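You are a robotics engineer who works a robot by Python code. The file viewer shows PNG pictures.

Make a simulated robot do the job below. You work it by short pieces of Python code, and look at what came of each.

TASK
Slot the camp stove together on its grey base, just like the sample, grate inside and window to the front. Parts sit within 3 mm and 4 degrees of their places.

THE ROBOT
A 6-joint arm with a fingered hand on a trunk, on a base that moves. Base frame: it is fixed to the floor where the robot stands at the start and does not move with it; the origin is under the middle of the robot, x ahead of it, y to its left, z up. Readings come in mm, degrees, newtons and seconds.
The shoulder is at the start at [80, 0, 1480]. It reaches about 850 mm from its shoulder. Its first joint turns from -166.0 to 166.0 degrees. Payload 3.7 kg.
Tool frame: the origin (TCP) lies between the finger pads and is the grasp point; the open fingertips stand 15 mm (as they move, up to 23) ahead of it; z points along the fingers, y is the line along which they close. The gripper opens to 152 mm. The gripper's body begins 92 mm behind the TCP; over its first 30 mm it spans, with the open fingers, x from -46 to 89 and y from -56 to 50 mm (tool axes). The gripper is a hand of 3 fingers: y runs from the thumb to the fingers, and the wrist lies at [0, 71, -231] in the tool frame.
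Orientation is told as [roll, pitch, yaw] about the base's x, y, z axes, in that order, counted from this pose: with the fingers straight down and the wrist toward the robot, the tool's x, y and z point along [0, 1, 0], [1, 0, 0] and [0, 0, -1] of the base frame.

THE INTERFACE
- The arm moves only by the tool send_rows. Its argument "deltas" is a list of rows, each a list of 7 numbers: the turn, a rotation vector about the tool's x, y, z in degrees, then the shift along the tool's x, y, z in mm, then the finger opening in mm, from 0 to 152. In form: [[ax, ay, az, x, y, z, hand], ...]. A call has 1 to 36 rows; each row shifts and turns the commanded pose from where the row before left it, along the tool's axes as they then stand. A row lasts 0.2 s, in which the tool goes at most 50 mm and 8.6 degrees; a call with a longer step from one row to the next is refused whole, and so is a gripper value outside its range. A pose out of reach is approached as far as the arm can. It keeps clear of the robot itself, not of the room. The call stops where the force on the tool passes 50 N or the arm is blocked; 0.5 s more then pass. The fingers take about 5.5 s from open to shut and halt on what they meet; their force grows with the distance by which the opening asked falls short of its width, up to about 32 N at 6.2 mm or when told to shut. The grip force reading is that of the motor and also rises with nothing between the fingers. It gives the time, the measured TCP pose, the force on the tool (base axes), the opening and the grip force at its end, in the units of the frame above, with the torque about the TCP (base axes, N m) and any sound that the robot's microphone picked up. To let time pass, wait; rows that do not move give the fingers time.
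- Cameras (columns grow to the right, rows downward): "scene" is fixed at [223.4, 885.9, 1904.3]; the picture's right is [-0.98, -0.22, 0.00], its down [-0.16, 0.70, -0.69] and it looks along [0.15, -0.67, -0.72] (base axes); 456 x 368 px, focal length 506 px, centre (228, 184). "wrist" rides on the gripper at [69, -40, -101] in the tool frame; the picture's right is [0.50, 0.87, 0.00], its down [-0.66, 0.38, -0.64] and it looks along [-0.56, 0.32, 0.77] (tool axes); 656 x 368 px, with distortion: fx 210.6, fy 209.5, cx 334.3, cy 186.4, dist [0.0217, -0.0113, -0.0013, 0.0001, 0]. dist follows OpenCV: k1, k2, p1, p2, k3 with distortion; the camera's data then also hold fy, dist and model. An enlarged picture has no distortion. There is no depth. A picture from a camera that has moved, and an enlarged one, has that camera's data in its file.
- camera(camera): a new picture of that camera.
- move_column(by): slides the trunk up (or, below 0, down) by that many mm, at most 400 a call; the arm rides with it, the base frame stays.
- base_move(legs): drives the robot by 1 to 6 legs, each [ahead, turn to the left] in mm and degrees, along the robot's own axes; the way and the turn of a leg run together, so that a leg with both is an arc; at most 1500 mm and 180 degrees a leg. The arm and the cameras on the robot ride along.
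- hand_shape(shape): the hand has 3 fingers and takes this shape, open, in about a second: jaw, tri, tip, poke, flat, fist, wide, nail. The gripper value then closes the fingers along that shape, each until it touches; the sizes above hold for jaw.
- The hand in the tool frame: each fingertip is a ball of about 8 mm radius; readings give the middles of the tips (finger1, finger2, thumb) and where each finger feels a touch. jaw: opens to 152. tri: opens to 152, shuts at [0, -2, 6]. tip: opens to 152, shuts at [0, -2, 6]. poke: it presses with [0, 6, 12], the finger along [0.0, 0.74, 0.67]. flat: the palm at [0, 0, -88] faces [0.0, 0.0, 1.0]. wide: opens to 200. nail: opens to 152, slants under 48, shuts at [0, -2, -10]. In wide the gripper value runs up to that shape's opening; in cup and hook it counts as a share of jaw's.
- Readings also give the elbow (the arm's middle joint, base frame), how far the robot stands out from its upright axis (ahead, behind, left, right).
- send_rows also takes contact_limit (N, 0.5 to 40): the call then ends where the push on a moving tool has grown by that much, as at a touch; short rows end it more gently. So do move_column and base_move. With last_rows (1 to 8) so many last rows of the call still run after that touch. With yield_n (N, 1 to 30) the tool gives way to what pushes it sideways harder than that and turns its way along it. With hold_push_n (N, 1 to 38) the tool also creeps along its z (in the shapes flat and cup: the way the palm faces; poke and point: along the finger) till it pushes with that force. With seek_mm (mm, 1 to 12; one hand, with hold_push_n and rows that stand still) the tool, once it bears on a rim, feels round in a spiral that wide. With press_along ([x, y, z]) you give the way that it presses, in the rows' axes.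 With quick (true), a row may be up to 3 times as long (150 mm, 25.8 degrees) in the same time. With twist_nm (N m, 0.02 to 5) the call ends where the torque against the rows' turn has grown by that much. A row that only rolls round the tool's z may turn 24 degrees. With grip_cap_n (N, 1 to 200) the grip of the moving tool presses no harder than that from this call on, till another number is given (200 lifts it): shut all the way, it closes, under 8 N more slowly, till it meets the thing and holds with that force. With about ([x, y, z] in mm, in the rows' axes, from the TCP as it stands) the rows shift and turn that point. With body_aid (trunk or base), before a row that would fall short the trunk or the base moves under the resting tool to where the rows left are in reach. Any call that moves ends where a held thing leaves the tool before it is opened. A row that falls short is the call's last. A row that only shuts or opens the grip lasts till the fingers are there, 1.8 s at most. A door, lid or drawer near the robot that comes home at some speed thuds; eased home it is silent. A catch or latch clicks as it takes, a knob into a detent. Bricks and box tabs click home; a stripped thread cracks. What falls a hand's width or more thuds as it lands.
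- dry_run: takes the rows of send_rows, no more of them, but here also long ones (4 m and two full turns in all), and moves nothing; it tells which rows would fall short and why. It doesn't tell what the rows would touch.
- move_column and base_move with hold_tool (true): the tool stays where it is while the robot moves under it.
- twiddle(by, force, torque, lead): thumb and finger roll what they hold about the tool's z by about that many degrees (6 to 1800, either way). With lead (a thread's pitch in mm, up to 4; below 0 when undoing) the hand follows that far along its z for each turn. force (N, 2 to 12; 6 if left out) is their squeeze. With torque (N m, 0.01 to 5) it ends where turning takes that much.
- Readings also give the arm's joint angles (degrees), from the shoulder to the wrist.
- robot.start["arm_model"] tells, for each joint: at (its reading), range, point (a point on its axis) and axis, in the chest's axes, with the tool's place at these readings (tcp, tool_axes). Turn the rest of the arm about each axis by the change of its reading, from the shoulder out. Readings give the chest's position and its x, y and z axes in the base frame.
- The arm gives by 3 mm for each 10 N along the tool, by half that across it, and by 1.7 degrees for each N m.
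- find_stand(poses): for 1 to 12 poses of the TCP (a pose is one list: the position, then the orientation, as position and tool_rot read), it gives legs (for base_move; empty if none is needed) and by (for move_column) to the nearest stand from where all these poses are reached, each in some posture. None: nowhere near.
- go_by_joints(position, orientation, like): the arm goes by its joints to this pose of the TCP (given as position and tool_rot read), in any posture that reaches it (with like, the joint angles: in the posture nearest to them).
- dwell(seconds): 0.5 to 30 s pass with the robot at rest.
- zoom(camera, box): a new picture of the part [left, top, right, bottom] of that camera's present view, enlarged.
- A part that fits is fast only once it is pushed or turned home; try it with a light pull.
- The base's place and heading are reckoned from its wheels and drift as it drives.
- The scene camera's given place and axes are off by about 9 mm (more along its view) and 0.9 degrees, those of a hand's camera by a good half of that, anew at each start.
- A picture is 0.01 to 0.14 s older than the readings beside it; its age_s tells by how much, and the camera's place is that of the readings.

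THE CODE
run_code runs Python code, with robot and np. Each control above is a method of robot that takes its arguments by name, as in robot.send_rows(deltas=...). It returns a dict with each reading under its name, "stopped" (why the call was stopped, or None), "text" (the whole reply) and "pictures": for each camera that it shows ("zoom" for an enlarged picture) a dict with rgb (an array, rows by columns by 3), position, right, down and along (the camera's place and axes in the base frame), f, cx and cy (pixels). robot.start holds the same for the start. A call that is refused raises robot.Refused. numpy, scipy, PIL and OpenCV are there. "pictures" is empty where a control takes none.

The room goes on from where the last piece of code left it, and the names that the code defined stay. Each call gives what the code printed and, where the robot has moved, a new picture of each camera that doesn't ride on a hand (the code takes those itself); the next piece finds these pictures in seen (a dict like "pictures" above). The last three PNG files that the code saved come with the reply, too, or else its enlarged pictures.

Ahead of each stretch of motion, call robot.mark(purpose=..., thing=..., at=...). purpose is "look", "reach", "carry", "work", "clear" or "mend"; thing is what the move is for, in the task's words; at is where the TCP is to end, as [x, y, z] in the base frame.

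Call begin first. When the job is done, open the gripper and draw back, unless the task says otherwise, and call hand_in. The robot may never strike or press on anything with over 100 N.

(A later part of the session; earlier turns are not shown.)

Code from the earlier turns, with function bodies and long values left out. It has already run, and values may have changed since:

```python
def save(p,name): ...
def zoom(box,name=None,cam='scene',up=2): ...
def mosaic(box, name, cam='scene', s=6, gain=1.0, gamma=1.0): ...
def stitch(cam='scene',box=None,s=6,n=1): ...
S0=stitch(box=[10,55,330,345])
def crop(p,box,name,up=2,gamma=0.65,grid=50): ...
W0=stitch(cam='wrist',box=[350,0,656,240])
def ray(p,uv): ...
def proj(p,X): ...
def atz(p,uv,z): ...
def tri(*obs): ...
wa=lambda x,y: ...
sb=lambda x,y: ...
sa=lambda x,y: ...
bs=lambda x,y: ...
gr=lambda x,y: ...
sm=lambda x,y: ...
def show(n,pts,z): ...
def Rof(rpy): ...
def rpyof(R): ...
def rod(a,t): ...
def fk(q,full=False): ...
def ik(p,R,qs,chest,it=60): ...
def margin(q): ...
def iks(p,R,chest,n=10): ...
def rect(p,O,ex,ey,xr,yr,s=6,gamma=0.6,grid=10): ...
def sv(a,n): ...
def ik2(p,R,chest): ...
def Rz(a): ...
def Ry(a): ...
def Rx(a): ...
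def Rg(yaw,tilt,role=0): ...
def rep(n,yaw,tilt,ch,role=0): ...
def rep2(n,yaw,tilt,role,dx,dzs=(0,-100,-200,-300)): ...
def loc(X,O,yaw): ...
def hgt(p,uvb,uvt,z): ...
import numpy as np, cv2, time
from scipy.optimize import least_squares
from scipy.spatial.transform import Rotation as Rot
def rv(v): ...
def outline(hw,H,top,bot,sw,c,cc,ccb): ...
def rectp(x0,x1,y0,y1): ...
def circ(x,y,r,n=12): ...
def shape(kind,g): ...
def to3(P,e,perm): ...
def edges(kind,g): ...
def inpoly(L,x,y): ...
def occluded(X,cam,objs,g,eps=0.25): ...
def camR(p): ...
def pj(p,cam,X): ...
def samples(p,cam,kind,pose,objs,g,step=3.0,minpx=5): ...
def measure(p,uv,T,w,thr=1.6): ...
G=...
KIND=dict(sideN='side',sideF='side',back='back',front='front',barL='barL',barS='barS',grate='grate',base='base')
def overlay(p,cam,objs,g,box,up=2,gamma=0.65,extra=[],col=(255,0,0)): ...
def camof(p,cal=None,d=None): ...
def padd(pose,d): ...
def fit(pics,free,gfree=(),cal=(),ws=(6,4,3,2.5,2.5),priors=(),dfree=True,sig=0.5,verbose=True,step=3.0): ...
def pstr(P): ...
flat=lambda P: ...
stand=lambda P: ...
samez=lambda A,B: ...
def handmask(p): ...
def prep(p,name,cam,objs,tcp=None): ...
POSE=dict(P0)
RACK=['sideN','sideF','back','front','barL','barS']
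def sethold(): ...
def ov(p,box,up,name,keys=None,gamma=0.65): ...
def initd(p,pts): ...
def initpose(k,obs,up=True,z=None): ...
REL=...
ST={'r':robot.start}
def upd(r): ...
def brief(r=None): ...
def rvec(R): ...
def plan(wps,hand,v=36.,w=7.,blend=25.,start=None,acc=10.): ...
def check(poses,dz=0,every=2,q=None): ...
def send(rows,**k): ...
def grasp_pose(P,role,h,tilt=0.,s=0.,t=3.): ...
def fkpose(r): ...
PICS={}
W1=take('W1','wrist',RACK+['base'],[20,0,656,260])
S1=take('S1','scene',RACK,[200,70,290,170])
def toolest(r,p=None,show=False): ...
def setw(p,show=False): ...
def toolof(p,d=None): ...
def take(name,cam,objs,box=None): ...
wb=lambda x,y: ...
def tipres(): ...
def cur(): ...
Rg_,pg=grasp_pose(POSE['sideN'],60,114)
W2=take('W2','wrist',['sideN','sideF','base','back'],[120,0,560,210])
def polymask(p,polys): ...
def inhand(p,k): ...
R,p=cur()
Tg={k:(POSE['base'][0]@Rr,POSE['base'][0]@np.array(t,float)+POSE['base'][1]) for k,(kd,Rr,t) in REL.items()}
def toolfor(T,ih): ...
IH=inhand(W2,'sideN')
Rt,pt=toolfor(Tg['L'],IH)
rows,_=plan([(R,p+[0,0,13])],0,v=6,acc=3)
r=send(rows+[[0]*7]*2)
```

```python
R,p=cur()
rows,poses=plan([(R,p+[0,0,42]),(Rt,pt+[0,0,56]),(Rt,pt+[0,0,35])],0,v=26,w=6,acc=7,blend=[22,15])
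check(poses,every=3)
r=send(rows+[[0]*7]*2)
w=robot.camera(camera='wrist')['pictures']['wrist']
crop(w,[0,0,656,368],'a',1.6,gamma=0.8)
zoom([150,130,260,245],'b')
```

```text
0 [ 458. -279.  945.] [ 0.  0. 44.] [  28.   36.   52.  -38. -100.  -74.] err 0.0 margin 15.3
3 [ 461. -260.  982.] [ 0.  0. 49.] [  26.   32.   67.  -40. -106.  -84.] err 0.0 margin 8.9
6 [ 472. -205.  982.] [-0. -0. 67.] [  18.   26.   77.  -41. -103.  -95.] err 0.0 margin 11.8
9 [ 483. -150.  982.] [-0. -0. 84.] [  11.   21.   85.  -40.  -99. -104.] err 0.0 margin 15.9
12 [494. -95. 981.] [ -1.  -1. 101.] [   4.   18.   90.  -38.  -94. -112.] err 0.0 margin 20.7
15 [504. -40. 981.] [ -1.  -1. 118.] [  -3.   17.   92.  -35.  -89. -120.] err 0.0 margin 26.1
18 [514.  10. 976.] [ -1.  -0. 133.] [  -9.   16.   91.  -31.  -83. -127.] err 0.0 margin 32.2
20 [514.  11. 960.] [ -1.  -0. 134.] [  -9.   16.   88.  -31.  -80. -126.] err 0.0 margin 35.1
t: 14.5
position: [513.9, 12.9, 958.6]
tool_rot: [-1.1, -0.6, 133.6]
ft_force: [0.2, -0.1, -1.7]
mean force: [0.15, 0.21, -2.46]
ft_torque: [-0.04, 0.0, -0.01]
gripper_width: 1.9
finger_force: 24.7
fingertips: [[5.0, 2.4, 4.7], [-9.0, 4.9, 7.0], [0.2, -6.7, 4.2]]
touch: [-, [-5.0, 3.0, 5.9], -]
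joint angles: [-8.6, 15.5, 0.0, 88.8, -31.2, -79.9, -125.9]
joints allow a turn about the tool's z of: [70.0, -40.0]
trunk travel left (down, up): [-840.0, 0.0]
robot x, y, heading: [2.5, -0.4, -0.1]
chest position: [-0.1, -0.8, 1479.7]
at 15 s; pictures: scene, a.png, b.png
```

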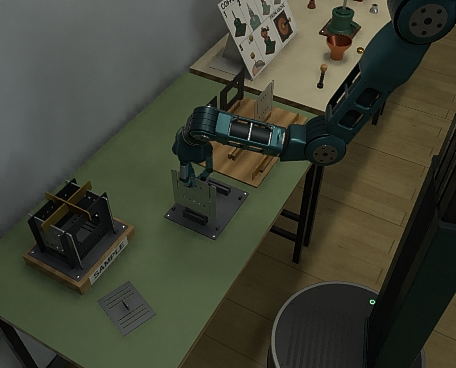

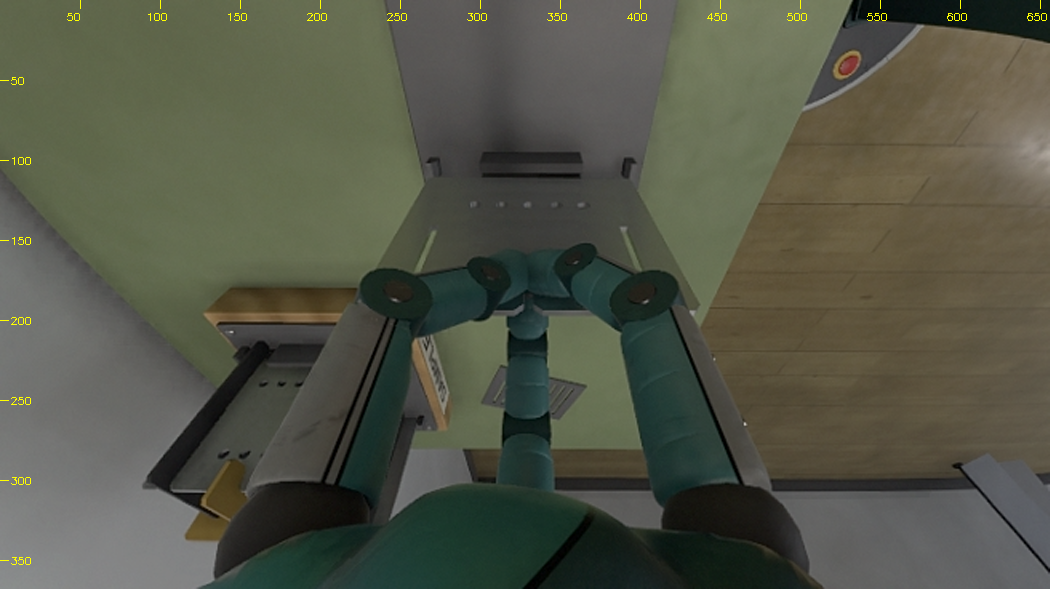

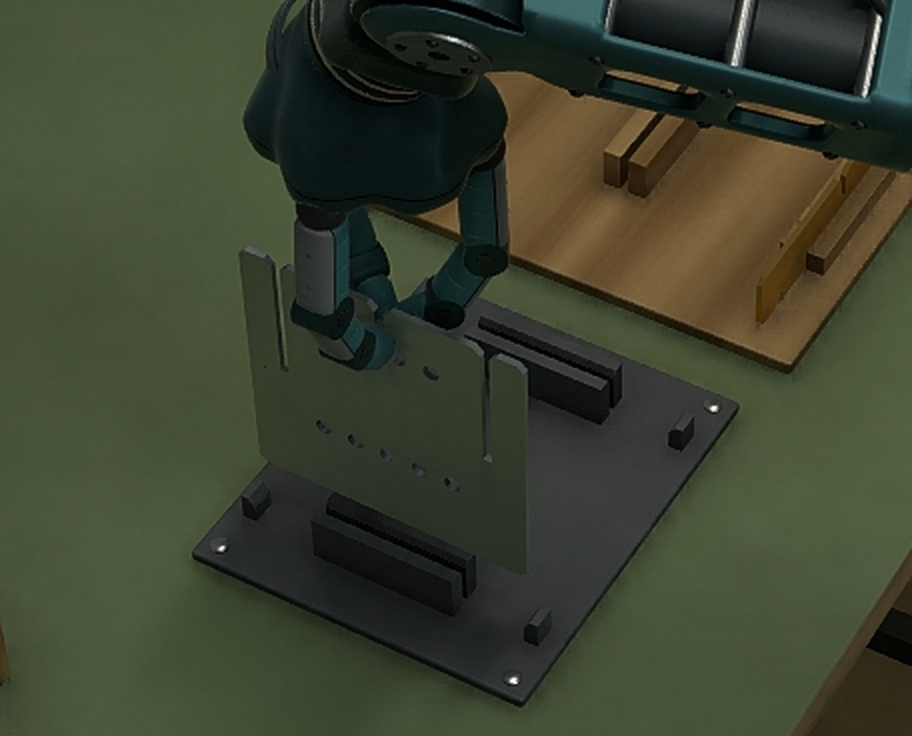

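```python
def coarse(p,keys,rad=24):
    cam=camof(p); objs=[(KIND[k],POSE[k]) for k in p['objs']]+p.get('extra',[])
    out=[]
    if 'gx' not in p:
        g=cv2.GaussianBlur(p['rgb'],(0,0),1.0); p['gx']=cv2.Sobel(g,cv2.CV_16S,1,0); p['gy']=cv2.Sobel(g,cv2.CV_16S,0,1)
    h,w=p['rgb'].shape[:2]; S=np.arange(-rad,rad+1)
    for k in keys:
        ei,fr,uv,T=samples(p,cam,KIND[k],POSE[k],objs,G)
        if len(uv)<20: continue
        x=np.clip(uv[:,0].astype(int)[:,None,None]+S[None,None,:],0,w-1); y=np.clip(uv[:,1].astype(int)[:,None,None]+S[None,:,None],0,h-1)
        g=np.linalg.norm(-T[:,1,None,None,None]*p['gx'][y,x]+T[:,0,None,None,None]*p['gy'][y,x],axis=-1)
        sc=np.sqrt(np.minimum(g,150)).mean(0); j,i=np.unravel_index(sc.argmax(),sc.shape)
        A,B=edges(KIND[k],G); X=A[ei]+(B-A)[ei]*fr[:,None]
        out.append((k,X,uv+[S[i],S[j]])); print(' coarse',p['name'],k,S[i],S[j],round(sc.max()/np.median(sc),2))
    return out
def coarse_d(p,keys,rad=24):
    o=coarse(p,keys,rad)
    f=lambda d:np.concatenate([(pj(p,camof(p,d=d),X@POSE[k][0].T+POSE[k][1])[0]-uv).ravel()/np.sqrt(len(X)) for k,X,uv in o]+[d/np.array([.1]*3+[2]*3)])
    p['d']=least_squares(f,p['d']).x
def coarse_o(ps,k,rad=16):
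    o=[(p,*x) for p in ps for x in coarse(p,[k],rad if p['cam']=='wrist' else rad//2)]; P=POSE[k]
    f=lambda d:np.concatenate([(pj(p,camof(p),X@P[0].T+P[1]+d)[0]-uv).ravel()/np.sqrt(len(X)) for p,k,X,uv in o]+[d/3])
    POSE[k]=(P[0],P[1]+least_squares(f,np.zeros(3)).x)
def comp(A,B): return A[0]@B[0],A[0]@B[1]+A[1]
def rel(A,B): return A[0].T@B[0],A[0].T@(B[1]-A[1])
def hover(name,k,static,ih,wbox,sbox,sstatic=None):
    W=take('W'+name,'wrist',static+[k],wbox); S=take('S'+name,'scene',(sstatic or static)+[k],sbox)
    POSE[k]=comp(toolof(W),ih)
    coarse_d(W,static); POSE[k]=comp(toolof(W),ih); W['skip']=[k]; fit([W],[],ws=(5,4,3,2.5),verbose=0); W['skip']=[]
    POSE[k]=comp(toolof(W),ih); coarse_o([W,S],k)
    fit([W,S],[k],ws=(5,4,3,2.5,2.5))
    for p in (W,S): p.pop('gx',0);p.pop('gy',0)
    print('tool',toolof(W)[1],rpyof(toolof(W)[0]),'\nslip',pstr(rel(ih,inhand(W,k))))
    wb_=np.array(wbox)*6; sb_=np.array(sbox)*6
    ov(W,wb_,min(1300/(wb_[2]-wb_[0]),1000/(wb_[3]-wb_[1])),'a'); ov(S,sb_,1000/(sb_[3]-sb_[1]),'b')
    return W,S
W3,S3=hover('3','sideN',['base'],IH,[215,70,450,205],[160,160,255,245])
print('err',pstr(rel(Tg['L'],POSE['sideN'])))
```

```text
coarse W3 base 1 9 2.9
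 coarse W3 sideN -5 -5 2.24
 coarse S3 sideN 0 -1 1.88
W3/base:167,0.33 W3/sideN:268,0.15 S3/base:429,0.14 S3/sideN:425,0.10
sideN [515.76  13.52 840.44] rpy [-0.54  0.49 73.08] sd [0.04 0.05 0.04 0.05 0.06 0.09]
W3 d [-0.03 -0.03  0.02  0.02 -1.97  0.58]
tool [513.66   9.84 959.49] [ -1.13  -0.56 133.69] 
slip [-1.16 -1.1  -0.11] rpy [-0.57  0.58 -0.43]
err [-2.53 -0.67 34.66] rpy [-0.54  0.49 -0.44]
at 15 s; pictures: a.png, b.png
```

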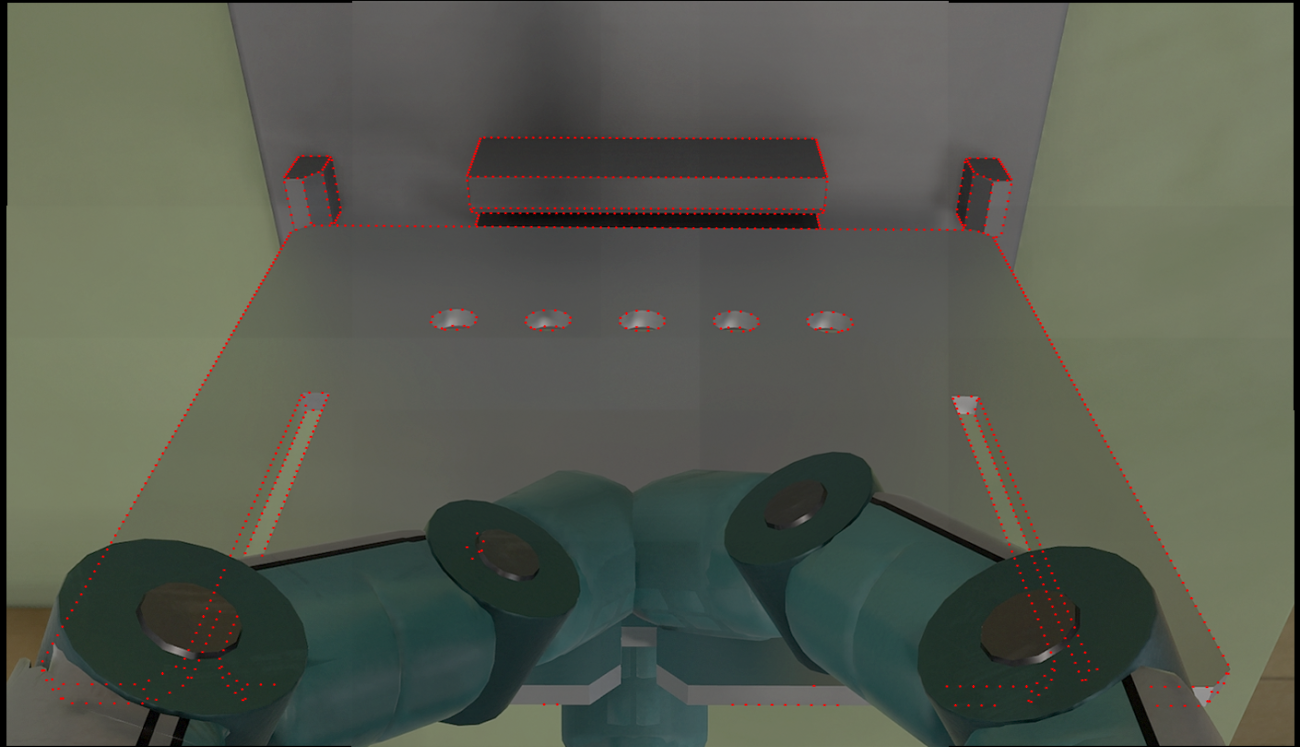

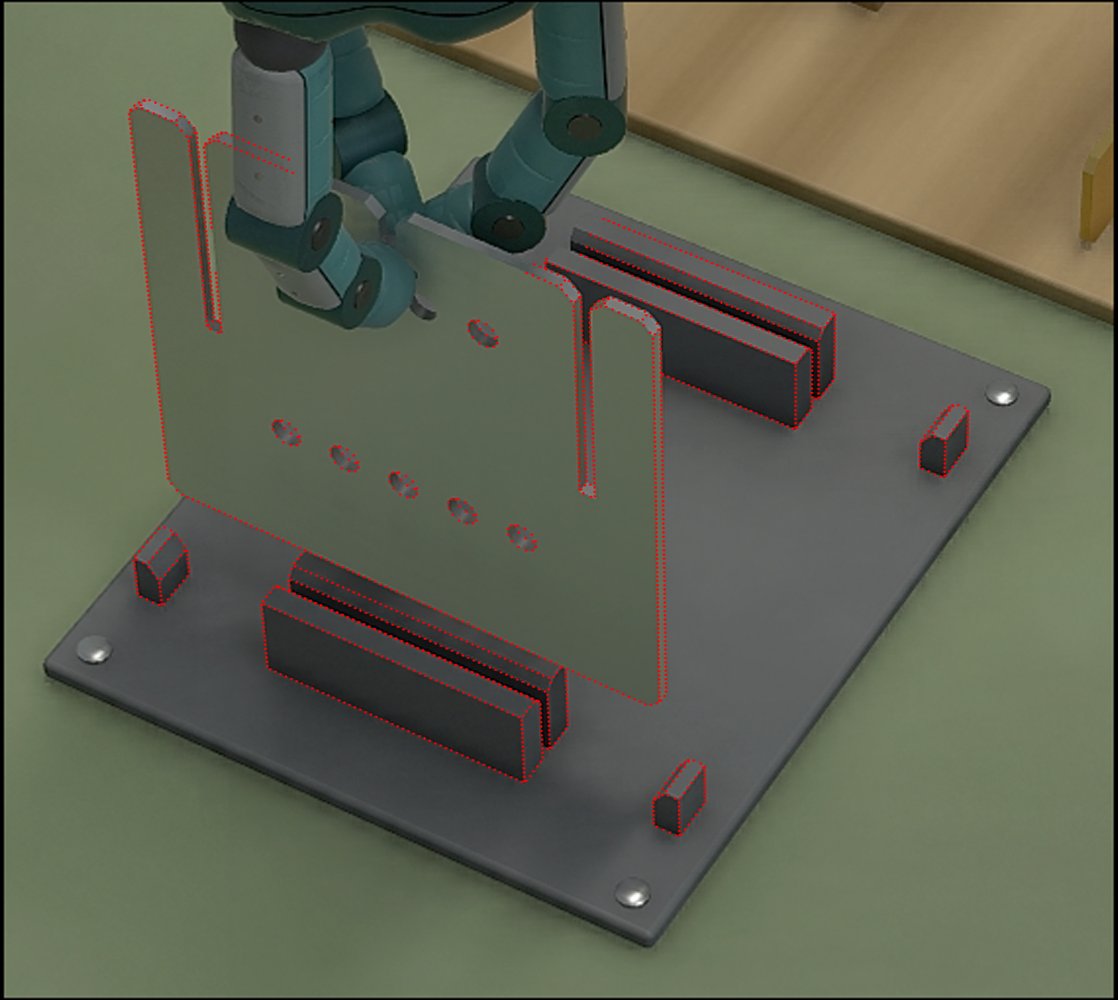

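```python
IH=inhand(W3,'sideN'); Rt,pt=toolfor(Tg['L'],IH)
rows,poses=plan([(Rt,pt+[0,0,28]),(Rt,pt+[0,0,-0.6])],0,v=3.5,w=0.6,acc=2,blend=1.5)
print(len(rows),pt)
r=send(rows+[[0]*7]*2,contact_limit=7)
W4,S4=hover('4','sideN',['base'],IH,[215,70,450,205],[160,160,255,245])
print('err',pstr(rel(Tg['L'],POSE['sideN'])))
```

```text
12 [514.54  11.15 924.79]
t: 17.5
position: [515.1, 13.0, 924.2]
tool_rot: [-1.4, -1.0, 134.2]
ft_force: [1.3, 0.0, -1.4]
mean force: [-0.09, 0.36, -1.54]
ft_torque: [0.02, 0.01, 0.01]
gripper_width: 1.9
finger_force: 25.3
fingertips: [[5.0, 2.4, 4.7], [-9.0, 4.9, 7.0], [0.2, -6.7, 4.2]]
touch: [-, [-5.3, 2.7, 6.0], -]
joint angles: [-8.4, 15.5, 0.0, 81.4, -31.4, -73.3, -122.4]
joints allow a turn about the tool's z of: [300.0, -40.0]
trunk travel left (down, up): [-840.0, 0.0]
robot x, y, heading: [2.5, -0.4, -0.1]
chest position: [-0.3, -1.0, 1479.8]
 coarse W4 base -1 12 3.02
 coarse W4 sideN 1 0 2.73
 coarse S4 sideN 0 0 1.88
W4/base:156,0.27 W4/sideN:253,0.20 S4/base:317,0.16 S4/sideN:389,0.10
sideN [516.56  15.93 805.72] rpy [-0.02  0.06 73.53] sd [0.05 0.06 0.04 0.06 0.07 0.08]
W4 d [-0.07 -0.    0.03 -0.32 -1.82 -0.12]
tool [515.22  11.07 924.69] [ -1.4   -1.   134.18] 
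slip [-0.02  0.52  0.04] rpy [ 0.27  0.01 -0.03]
err [ 0.01 -0.75 -0.06] rpy [-0.02  0.06  0.02]
at 18 s; pictures: scene, a.png, b.png
```

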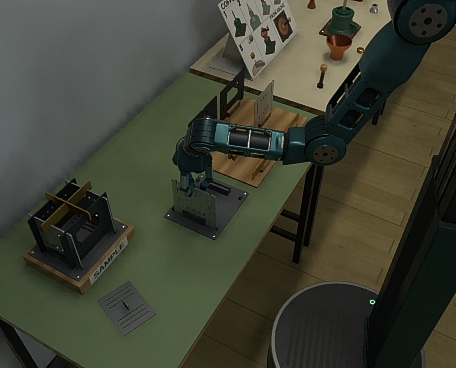

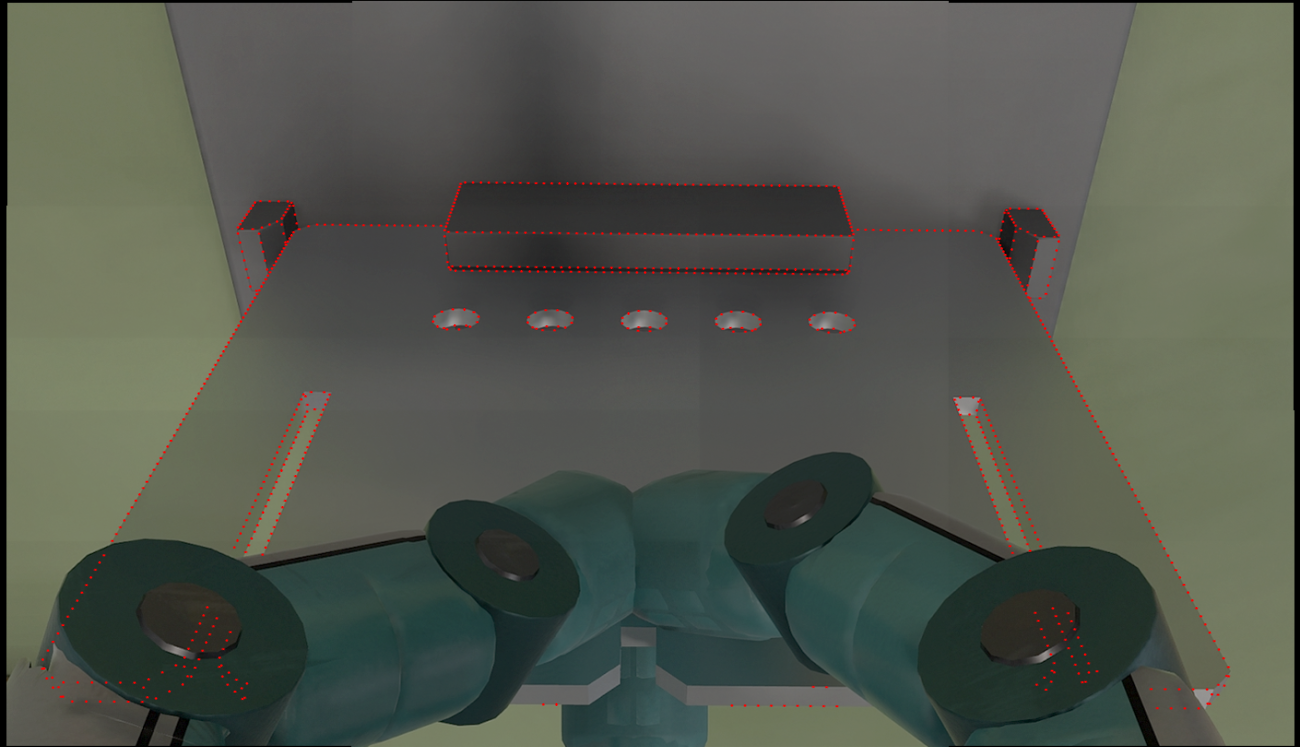

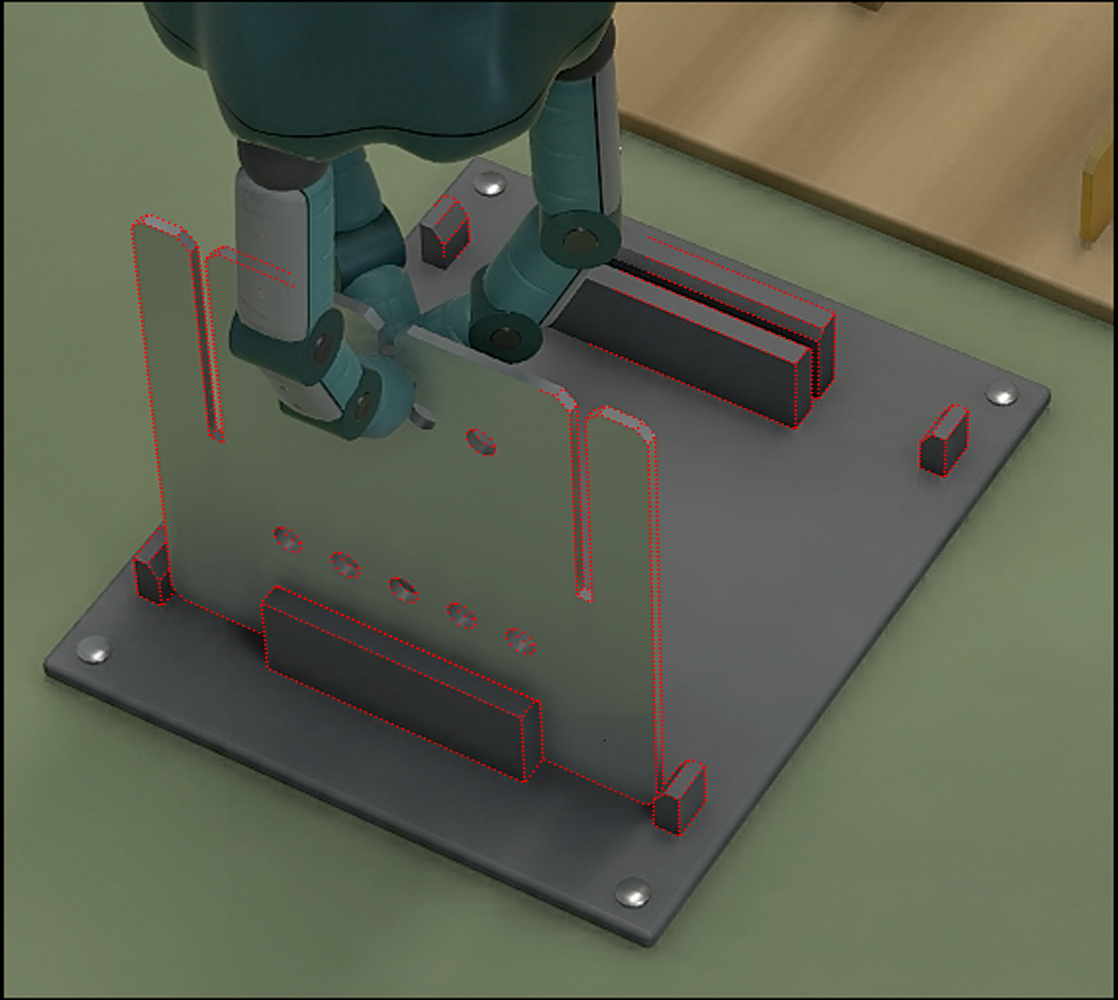

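```python
def freeze(ps,k,new,pose=None):
    POSE[new]=pose or POSE[k]; KIND[new]=KIND[k]
    for p in ps: p['objs']=[new if o==k else o for o in p['objs']]
freeze([S0,W0,W1,S1],'sideN','sideN0',POSE['sideN0'])
freeze([W2],'sideN','sideN2',(Rot.from_euler('xyz',[.05,1.31,-16.5],degrees=True).as_matrix(),np.array([458.97,-279.75,807.79])))
freeze([W3,S3],'sideN','sideN3',comp(toolof(W3),IH))
RK=['sideN0']+RACK[1:]
PRI=[(['base'],flat),(['grate'],flat)]+[([k],stand) for k in RK]+[([k,'sideN0'],samez) for k in RK[1:]]
fit([S0,W0,W1,W2,W3,S3,W4,S4],RK+['grate','base','sideN2','sideN3','sideN'],priors=PRI,cal=['scene','wrist'],ws=(3,2.5),extra=tipres,verbose=-1,gfree=['gap','ro','rh','rc','rcz','si','so','sh','sc','scz','sl','tl','th','tt'])
print(tipres())
def settg():
    for k,(kd,Rr,t) in REL.items(): Tg[k]=comp(POSE['base'],(Rr,np.array(t,float)))
settg()
for dz in (-60,-100,-130,-160):
  for tilt in (0,10):
    Rg_,pg=grasp_pose(POSE['sideF'],60,114,tilt); Rp,pp=grasp_pose(Tg['R'],60,114,tilt)
    print(dz,tilt,Rg_[:,2]); check([cur(),(Rg_,pg+[0,0,55]),(Rg_,pg),(Rp,pp+[0,0,55])],dz,1)
```

```text
sideN0 [ 458.9  -278.93  808.36] rpy [  0.     0.01 -16.47] sd [0.02 0.04 0.08 0.36 0.39 0.64]
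sideF [ 407.94 -451.51  808.36] rpy [  0.    -0.01 -16.47] sd [0.02 0.03 0.08 0.51 0.4  0.64]
back [ 575.47 -308.19  808.36] rpy [  0.    -0.04 -16.45] sd [0.02 0.04 0.09 0.36 0.51 0.64]
front [ 523.04 -485.58  808.36] rpy [  0.01  -1.33 -16.46] sd [0.02 0.05 0.08 0.51 0.51 0.64]
barL [ 364.43 -245.85  808.37] rpy [ -0.     0.01 -16.46] sd [0.03 0.22 0.09 0.36 0.34 0.64]
barS [ 312.02 -423.19  808.37] rpy [  0.     0.01 -16.46] sd [0.03 0.28 0.1  0.52 0.34 0.64]
grate [605.4  321.36 803.42] rpy [-0.   -0.   52.52] sd [0.02 0.02 0.1  0.39 0.94 0.97]
base [496.79 -45.11 806.44] rpy [ -0.    -0.   -16.45] sd [0.02 0.02 0.08 0.38 0.37 0.64]
sideN2 [ 458.49 -278.7   808.47] rpy [  0.05   1.33 -16.46] sd [0.06 0.06 0.1  0.36 0.4  0.64]
sideN3 [515.13  14.58 841.08] rpy [-0.52  0.48 73.1 ] sd [0.05 0.06 0.09 0.37 0.44 0.64]
sideN [515.92  17.   806.37] rpy [-0.01  0.05 73.56] sd [0.05 0.06 0.09 0.37 0.44 0.64]
scene [ 0.3  -0.05 -0.24 -1.36  9.12  2.87] sd [0.03 0.06 0.06 1.62 0.8  0.64]
wrist [ 0.25 -0.06 -0.07  3.24  2.28 -8.83] sd [0.04 0.07 0.07 0.29 0.37 0.56]
W0 d [-0.03 -0.01 -0.06  0.04  0.03  0.01]
W1 d [-0.    0.02  0.   -0.33  0.23 -0.02]
W2 d [ 0.01  0.    0.05  0.5   0.41 -0.26]
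W3 d [ 0.01 -0.01  0.    0.07 -0.46  0.51]
W4 d [-0.03  0.01 -0.   -0.29 -0.28 -0.17]
{'gap': 3.54, 'ro': 9.95, 'rh': 23.84, 'rc': 1.98, 'rcz': 2.92, 'si': 68.82, 'so': 75.94, 'sh': 13.73, 'sc': 3.19, 'scz': 4.96, 'sl': 5.94, 'tl': 12.93, 'th': 23.48, 'tt': 3.35}
[-3.27  1.33  0.98 -1.54  2.3   0.6   0.05 -1.53  1.64 -0.16 -0.74 -0.05]
-60 0 [ 0.  0. -1.]
0 [515.  13. 925.] [ -1.  -1. 134.] [  -8.   17.   93.  -30.  -84. -129.] err 0.0 margin 30.9
1 [ 405. -451.  983.] [-0. -0. 44.] [ 47.  51.  43. -40. -93. -93.] err 0.0 margin 22.3
2 [ 405. -451.  928.] [-0. -0. 44.] [ 47.  57.  16. -41. -77. -80.] err 1.5 margin 14.4
3 [ 477. -110.  981.] [  0.   0. 134.] [  10.   14.  110.  -23.  -90. -150.] err 0.0 margin 22.1
-60 10 [-0.05 -0.17 -0.98]
0 [515.  13. 925.] [ -1.  -1. 134.] [  -8.   17.   93.  -30.  -84. -129.] err 0.0 margin 30.9
1 [ 405. -450.  983.] [-5.  9. 43.] [ 43.  45.  51. -49. -93. -89.] err 0.0 margin 21.7
2 [ 405. -450.  928.] [-5.  9. 43.] [ 43.  48.  34. -49. -83. -78.] err 0.0 margin 31.5
3 [ 476. -110.  981.] [ -5.   9. 133.] [   9.    7.  116.  -25.  -80. -146.] err 0.0 margin 26.4
-100 0 [ 0.  0. -1.]
0 [515.  13. 925.] [ -1.  -1. 134.] [  -8.   18.   99.  -30.  -91. -133.] err 0.0 margin 23.9
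1 [ 405. -451.  983.] [-0. -0. 44.] [ 47.  51.  52. -41. -99. -98.] err 0.0 margin 15.7
2 [ 405. -451.  928.] [-0. -0. 44.] [ 47.  51.  39. -40. -90. -90.] err 0.0 margin 25.2
3 [ 477. -110.  981.] [  0.   0. 134.] [  10.   17.  114.  -23.  -97. -153.] err 0.0 margin 17.8
-100 10 [-0.05 -0.17 -0.98]
0 [515.  13. 925.] [ -1.  -1. 134.] [  -8.   18.   99.  -30.  -91. -133.] err 0.0 margin 23.9
1 [ 405. -450.  983.] [-5.  9. 43.] [ 43.  46.  59. -50. -99. -95.] err 0.0 margin 16.3
2 [ 405. -450.  928.] [-5.  9. 43.] [ 43.  45.  48. -49. -91. -87.] err 0.0 margin 23.9
3 [ 476. -110.  981.] [ -5.   9. 133.] [   9.   10.  121.  -24.  -88. -149.] err 0.0 margin 22.7
-130 0 [ 0.  0. -1.]
0 [515.  13. 925.] [ -1.  -1. 134.] [  -8.   20.  103.  -30.  -96. -136.] err 0.0 margin 18.8
1 [ 405. -451.  983.] [-0. -0. 44.] [  47.   52.   56.  -41. -103. -102.] err 0.0 margin 11.6
2 [ 405. -451.  928.] [-0. -0. 44.] [ 47.  51.  47. -40. -95. -95.] err 0.0 margin 19.7
3 [ 477. -110.  981.] [  0.   0. 134.] [  10.   20.  117.  -23. -103. -155.] err 0.0 margin 12.3
-130 10 [-0.05 -0.17 -0.98]
0 [515.  13. 925.] [ -1.  -1. 134.] [  -8.   20.  103.  -30.  -96. -136.] err 0.0 margin 18.8
1 [ 405. -450.  983.] [-5.  9. 43.] [  43.   47.   63.  -50. -102. -100.] err 0.0 margin 12.9
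2 [ 405. -450.  928.] [-5.  9. 43.] [ 43.  45.  55. -49. -95. -92.] err 0.0 margin 19.6
3 [ 476. -110.  981.] [ -5.   9. 133.] [   9.   13.  125.  -24.  -94. -152.] err 0.0 margin 20.0
-160 0 [ 0.  0. -1.]
0 [515.  13. 925.] [ -1.  -1. 134.] [  -8.   23.  106.  -31. -101. -139.] err 0.0 margin 13.9
1 [ 405. -451.  983.] [-0. -0. 44.] [  47.   53.   59.  -42. -107. -105.] err 0.0 margin 8.0
2 [ 405. -451.  928.] [-0. -0. 44.] [  47.   51.   52.  -41. -100.  -99.] err 0.0 margin 15.0
3 [ 477. -110.  981.] [  0.   0. 134.] [  10.   24.  120.  -24. -108. -158.] err 0.0 margin 6.8
-160 10 [-0.05 -0.17 -0.98]
0 [515.  13. 925.] [ -1.  -1. 134.] [  -8.   23.  106.  -31. -101. -139.] err 0.0 margin 13.9
1 [ 405. -450.  983.] [-5.  9. 43.] [  43.   49.   67.  -51. -105. -104.] err 0.0 margin 9.7
2 [ 405. -450.  928.] [-5.  9. 43.] [ 43.  46.  60. -50. -99. -96.] err 0.0 margin 15.7
3 [ 476. -110.  981.] [ -5.   9. 133.] [   9.   17.  128.  -25. -100. -155.] err 0.0 margin 15.0
at 18 s; pictures: none, as the robot has not moved
```

```python
def shift(dv,hand,n=1):
    R,p=cur(); d=R.T@np.array(dv,float)/n; return [[0,0,0,*map(float,d),hand]]*n
def short(r): print('t',r['t'],'pos',r['position'],r['tool_rot'],'F',r.get('mean force',r['ft_force']),'w',r['gripper_width'],r['finger_force'],'stop',r['stopped'],'q',r['joint angles'],'trunk',r['chest position'][2])
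def send(rows,full=False,**k):
    r=upd(robot.send_rows(deltas=rows,**k)); (brief if full or r['stopped'] or 'sound' in r['text'] else short)(r); return r
robot.mark(purpose='work',thing='first side plate',at=(cur()[1]-[0,0,1.2]).round(1).tolist())
r=send(shift([0,0,-1.4],0,2)+[[0]*7]*2,contact_limit=5)
R,p=cur()
robot.mark(purpose='clear',thing='first side plate',at=(p+[0,0,50]).round(1).tolist())
rows,_=plan([(R,p+[0,0,50])],40,v=20,acc=8)
r=send([[0,0,0,0,0,0,40]]+rows)
Rg_,pg=grasp_pose(POSE['sideF'],60,114)
robot.mark(purpose='reach',thing='second side plate',at=pg.round(1).tolist())
r=upd(robot.move_column(by=-120,hold_tool=True)); short(r)
rows,poses=plan([(Rg_,pg+[0,0,55]),(Rg_,pg+[0,0,38])],40,v=40,w=8,blend=12)
check(poses,every=4)
r=send(rows)
zoom([150,60,300,240],'b')
```

```text
t 18.5 pos [514.8, 12.7, 923.9] [-1.0, -1.3, 134.1] F [0.49, -0.55, 1.87] w 2.0 25.0 stop None q [-8.4, 15.7, 0.0, 81.1, -31.4, -73.5, -122.5] trunk 1479.8
t 21.1 pos [515.1, 13.7, 973.6] [-1.0, -1.3, 134.1] F [-0.5, 0.3, 0.4] w 39.6 0.1 stop None q [-8.5, 16.3, 0.0, 90.8, -30.3, -82.4, -127.9] trunk 1479.7
t 23.4 pos [514.8, 13.0, 974.1] [-1.0, -1.3, 134.1] F [-0.6, 0.7, -0.4] w 39.6 0.0 stop None q [-8.5, 23.5, 0.0, 107.1, -30.9, -102.8, -139.8] trunk 1361.3
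0 [513.   7. 974.] [ -1.  -1. 133.] [  -8.   23.  107.  -31. -103. -140.] err 0.0 margin 11.9
4 [ 486. -110.  977.] [ -1.  -1. 110.] [   7.   23.  109.  -35. -107. -135.] err 0.0 margin 7.7
8 [ 449. -263.  980.] [-0. -1. 80.] [  27.   29.   98.  -39. -108. -127.] err 0.0 margin 6.8
12 [ 413. -414.  983.] [ 0. -0. 51.] [  44.   45.   67.  -41. -104. -108.] err 0.0 margin 10.6
15 [ 405. -451.  966.] [-0. -0. 44.] [ 47.  51.  51. -41. -99. -98.] err 0.0 margin 15.8
t 27.1 pos [405.6, -452.8, 963.7] [0.1, -0.3, 43.5] F [0.0, 1.0, 0.4] w 39.6 0.1 stop None q [47.0, 51.4, 0.0, 50.5, -40.3, -98.7, -98.2] trunk 1361.4
at 27 s; pictures: scene, b.png
```

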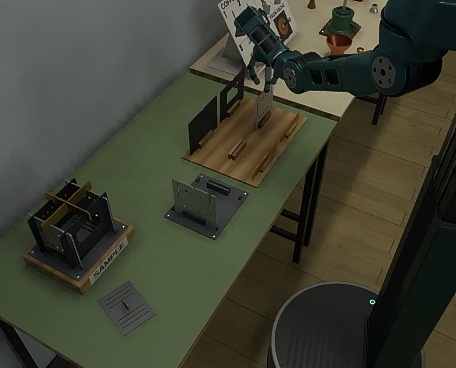

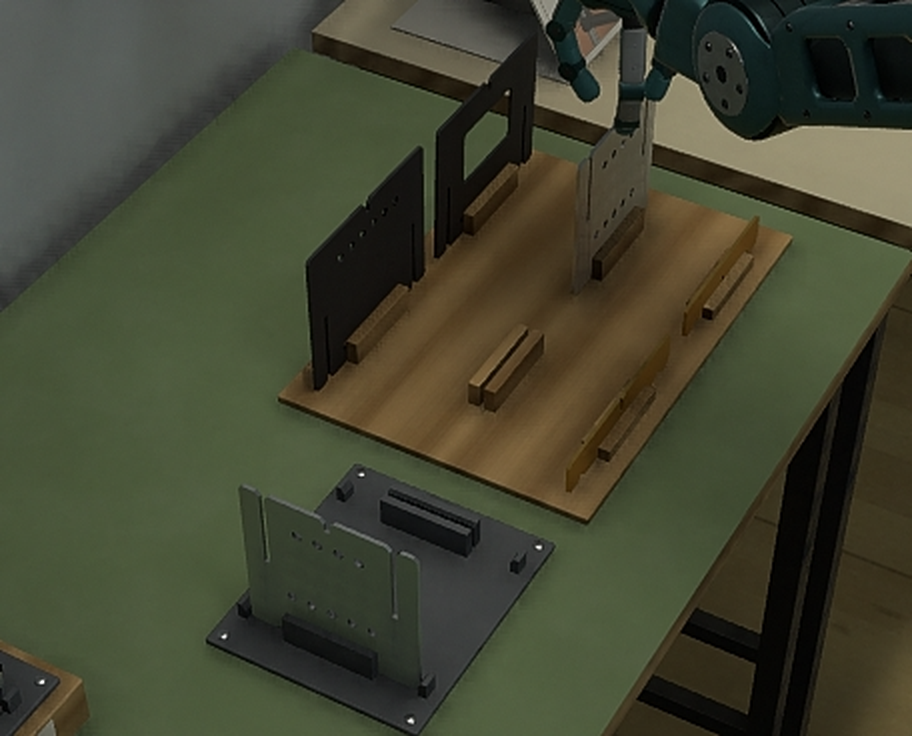

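```python
def locate(name,objs,box,keys=None):
    W=take(name,'wrist',objs,box); coarse_d(W,keys or objs); fit([W],[],ws=(5,4,3,2.5)); W.pop('gx');W.pop('gy'); print('tool',toolof(W)[1],rpyof(toolof(W)[0])); return W
ih=inhand(W4,'sideN'); c=ih[0]@np.array([0,0,113])+ih[1]; print('plate at tips',c,np.hypot(*c[:2]),pstr(ih))
OFF=float(np.hypot(*c[:2]))-3.17
W5=locate('W5',['sideF','front','back'],[230,70,560,260])
Rg_,pg=grasp_pose(POSE['sideF'],60,114); pg=pg-OFF*POSE['sideF'][0][:,0]
assert np.linalg.norm((cur()[1]-pg)[:2])<5
rows,poses=plan([(Rg_,pg+[0,0,24]),(Rg_,pg)],34,v=12,acc=5,blend=6)
r=send(rows,contact_limit=6)
if not r['stopped']:
    r=send([[0,0,0,0,0,0,0]]*2,full=True)
zoom([230,70,440,230],'a',cam='wrist')
```

```text
plate at tips [-3.48  2.64  5.4 ] 4.367073660964272 [ -0.6    0.55 118.34] rpy [179.79  -1.79 150.58]
 coarse W5 sideF 0 1 2.75
 coarse W5 front 1 -1 3.98
 coarse W5 back -1 -1 3.09
W5/sideF:310,0.19 W5/front:420,0.28 W5/back:303,0.24
W5 d [-0.02  0.02 -0.01 -0.33  0.06  0.46]
tool [ 405.42 -451.55  964.12] [ 0.05 -0.25 43.61]
t 29.0 pos [403.1, -451.1, 927.8] [0.1, -0.2, 43.5] F [-0.6, -0.1, 0.0] w 33.6 0.0 stop None q [47.0, 50.4, 0.0, 44.8, -39.9, -93.6, -93.9] trunk 1361.4
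t: 31.6
position: [403.6, -451.6, 928.0]
tool_rot: [0.0, -0.3, 43.5]
ft_force: [-0.8, -0.4, 0.2]
mean force: [-0.01, -0.05, 0.21]
ft_torque: [-0.02, 0.01, 0.0]
gripper_width: 1.9
finger_force: 24.9
fingertips: [[4.7, 2.7, 4.3], [-9.3, 4.8, 5.9], [-0.3, -5.8, 5.6]]
touch: [-, [-5.6, 2.7, 6.4], -]
joint angles: [47.0, 50.4, 0.0, 44.8, -39.8, -93.6, -93.9]
joints allow a turn about the tool's z of: [20.0, -70.0]
trunk travel left (down, up): [-720.0, 120.0]
robot x, y, heading: [2.5, -0.4, -0.1]
chest position: [0.3, -0.0, 1361.4]
at 32 s; pictures: scene, a.png
```

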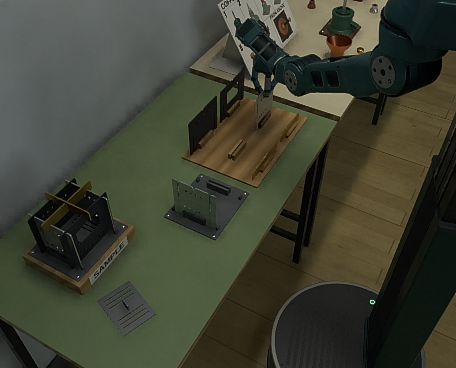

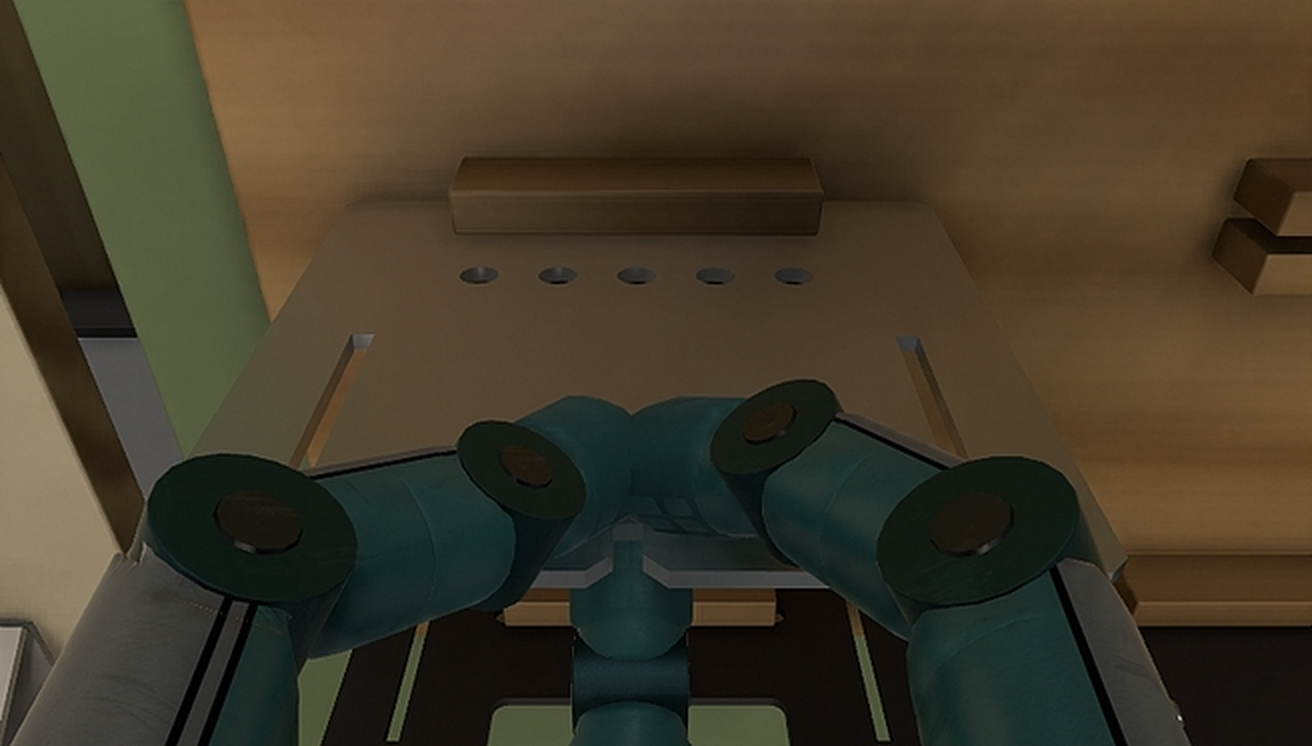

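```python
freeze([S0,W0,W1,S1,W2,W5],'sideF','sideF0')
IH=rel(cur(),POSE['sideF'])
TR=padd(Tg['R'],np.array([0,0,0,0,-0.4,0.])); Rt,pt=toolfor(TR,IH)
robot.mark(purpose='carry',thing='second side plate',at=pt.round(1).tolist())
R,p=cur()
rows,poses=plan([(R,p+[0,0,55]),(Rt,pt+[0,0,56]),(Rt,pt+[0,0,34])],0,v=28,w=6,acc=6,blend=[22,15])
check(poses,every=5)
r=send(rows+[[0]*7]*2)
W6,S6=hover('6','sideF',['base'],IH,[215,70,450,205],[160,130,255,245],sstatic=['base','sideN'])
fit([S6],['sideN'],priors=[(['sideN','base'],samez),(['sideN'],lambda P:rel(Tg['L'],P)[1][0]/0.2)],verbose=0)
print('err',pstr(rel(Tg['R'],POSE['sideF'])),'\nleft',pstr(rel(Tg['L'],POSE['sideN'])))
```

```text
0 [ 404. -450.  932.] [ 0. -0. 44.] [ 47.  51.  45. -40. -94. -94.] err 0.0 margin 20.9
5 [ 414. -403.  983.] [ 0. -0. 56.] [  43.   43.   73.  -41. -104. -113.] err 0.0 margin 11.2
10 [ 438. -293.  983.] [ 0. -0. 85.] [  32.   29.   98.  -36. -104. -133.] err 0.0 margin 11.1
15 [ 462. -184.  983.] [  0.  -0. 114.] [  19.   22.  112.  -28. -102. -147.] err 0.0 margin 12.5
20 [ 478. -112.  964.] [  0.  -0. 134.] [  10.   18.  114.  -23.  -98. -154.] err 0.0 margin 17.5
21 [ 478. -112.  960.] [  0.  -0. 134.] [  10.   17.  114.  -22.  -97. -153.] err 0.0 margin 18.2
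t 36.5 pos [479.3, -111.0, 959.2] [0.4, -0.1, 133.4] F [-0.11, -0.15, -2.03] w 1.9 24.7 stop None q [9.5, 17.3, 0.0, 113.5, -23.1, -96.7, -153.0] trunk 1361.4
 coarse W6 base -3 5 2.53
 coarse W6 sideF -2 -11 1.55
 coarse S6 sideF 1 -5 1.59
W6/base:160,0.14 W6/sideF:309,0.16 S6/base:387,0.13 S6/sideN:476,1.33 S6/sideF:431,0.13
sideF [ 477.38 -111.27  839.98] rpy [ 0.33  2.34 72.82] sd [0.04 0.05 0.04 0.05 0.06 0.09]
W6 d [-0.01  0.06  0.03 -0.64 -0.56 -0.67]
tool [ 477.88 -111.09  958.85] [  0.44  -0.21 133.46] 
slip [-3.68  0.13  1.07] rpy [ 0.19  1.95 -0.58]
err [-3.95 -0.12 33.53] rpy [ 0.33  2.33 -0.73] 
left [0.06 0.55 0.  ] rpy [-0.02  0.   -0.36]
at 37 s; pictures: scene, a.png, b.png
```

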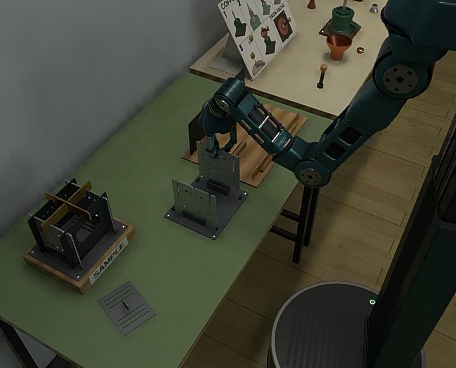

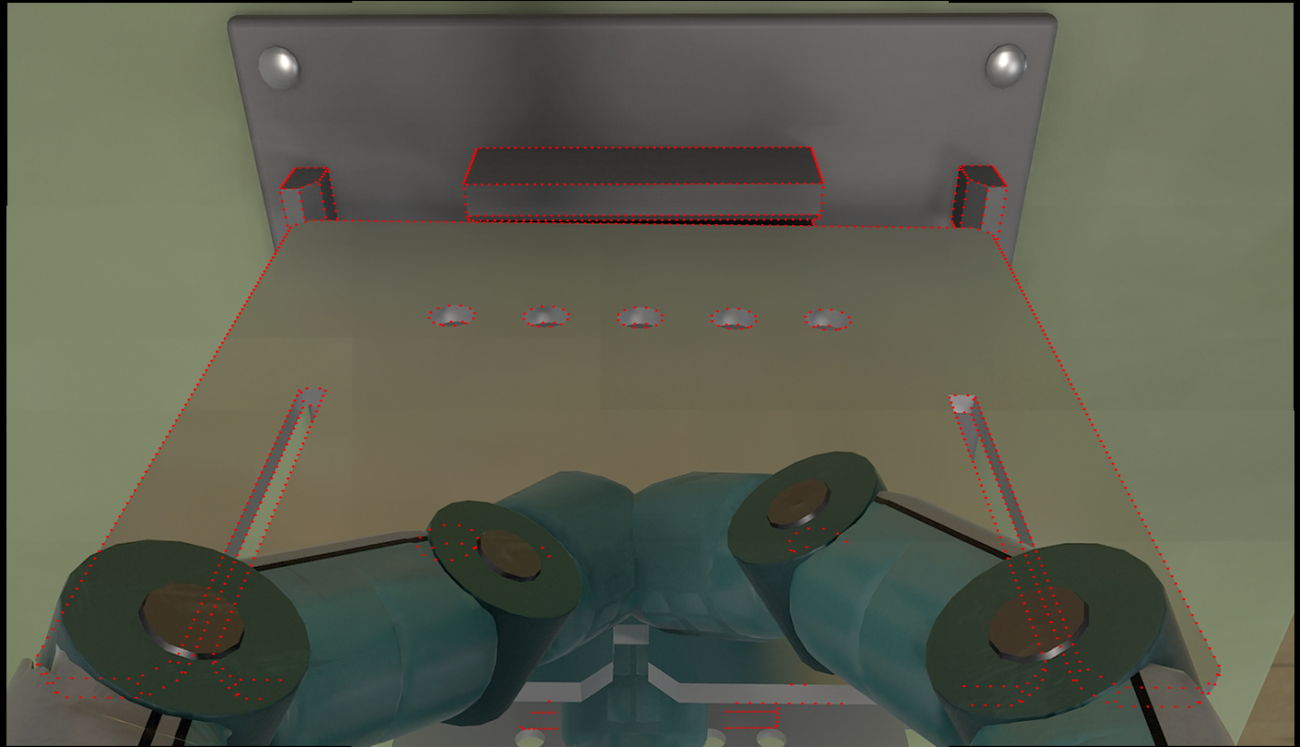

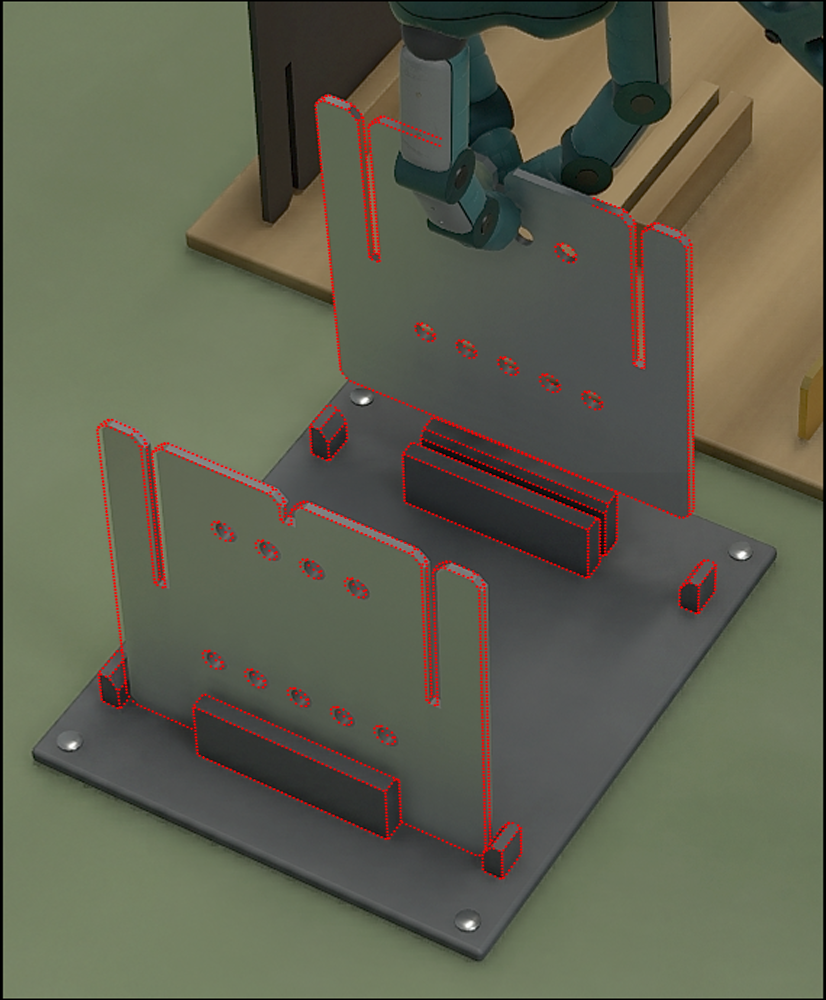

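```python
def seated(k,T): return [([k],lambda P:np.r_[rel(T,P)[1][[0,2]]/[0.2,0.05],rvec(rel(T,P)[0])[0]/0.03])]
fit([S6],['sideN'],priors=seated('sideN',Tg['L'])); print('left',pstr(rel(Tg['L'],POSE['sideN'])))
IH=inhand(W6,'sideF'); TR=padd(Tg['R'],np.array([0,0,0,0,0.2,0.])); Rt,pt=toolfor(TR,IH)
rows,poses=plan([(Rt,pt+[0,0,27]),(Rt,pt+[0,0,-0.7])],0,v=3.5,w=1.0,acc=2,blend=1.5)
print(len(rows),pt)
r=send(rows+[[0]*7]*2,contact_limit=7)
W7,S7=hover('7','sideF',['base'],IH,[215,70,450,205],[160,130,255,245],sstatic=['base','sideN'])
print('err',pstr(rel(Tg['R'],POSE['sideF'])))
```

```text
S6/base:391,0.13 S6/sideN:494,0.10 S6/sideF:431,0.13
sideN [514.66  17.45 806.43] rpy [-0.    0.   73.19] sd [0.03 0.06 0.05 0.11 0.07 0.05]
left [ 0.06  0.57 -0.  ] rpy [-0.   -0.   -0.36]
12 [ 476.66 -111.66  925.23]
t 39.5 pos [477.3, -112.7, 924.1] [-1.7, -0.8, 134.0] F [0.77, 0.27, -0.53] w 2.0 24.6 stop None q [11.1, 13.9, 0.0, 110.4, -20.2, -89.9, -150.7] trunk 1361.4
 coarse W7 base 0 1 3.82
 coarse W7 sideF 1 2 2.4
 coarse S7 sideF 0 0 1.84
W7/base:148,0.17 W7/sideF:272,0.17 S7/base:286,0.13 S7/sideN:495,0.11 S7/sideF:391,0.13
sideF [ 478.54 -107.79  806.41] rpy [-0.    0.1  73.46] sd [0.05 0.06 0.05 0.07 0.07 0.08]
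W7 d [-0.04 -0.    0.02  0.01 -0.04 -0.2 ]
tool [ 477.   -111.85  925.14] [ -1.58  -0.78 133.98] 
slip [0.41 0.31 0.08] rpy [ 0.17 -0.2   0.14]
err [-0.29 -0.26 -0.04] rpy [-0.    0.09 -0.09]
at 40 s; pictures: scene, a.png, b.png
```

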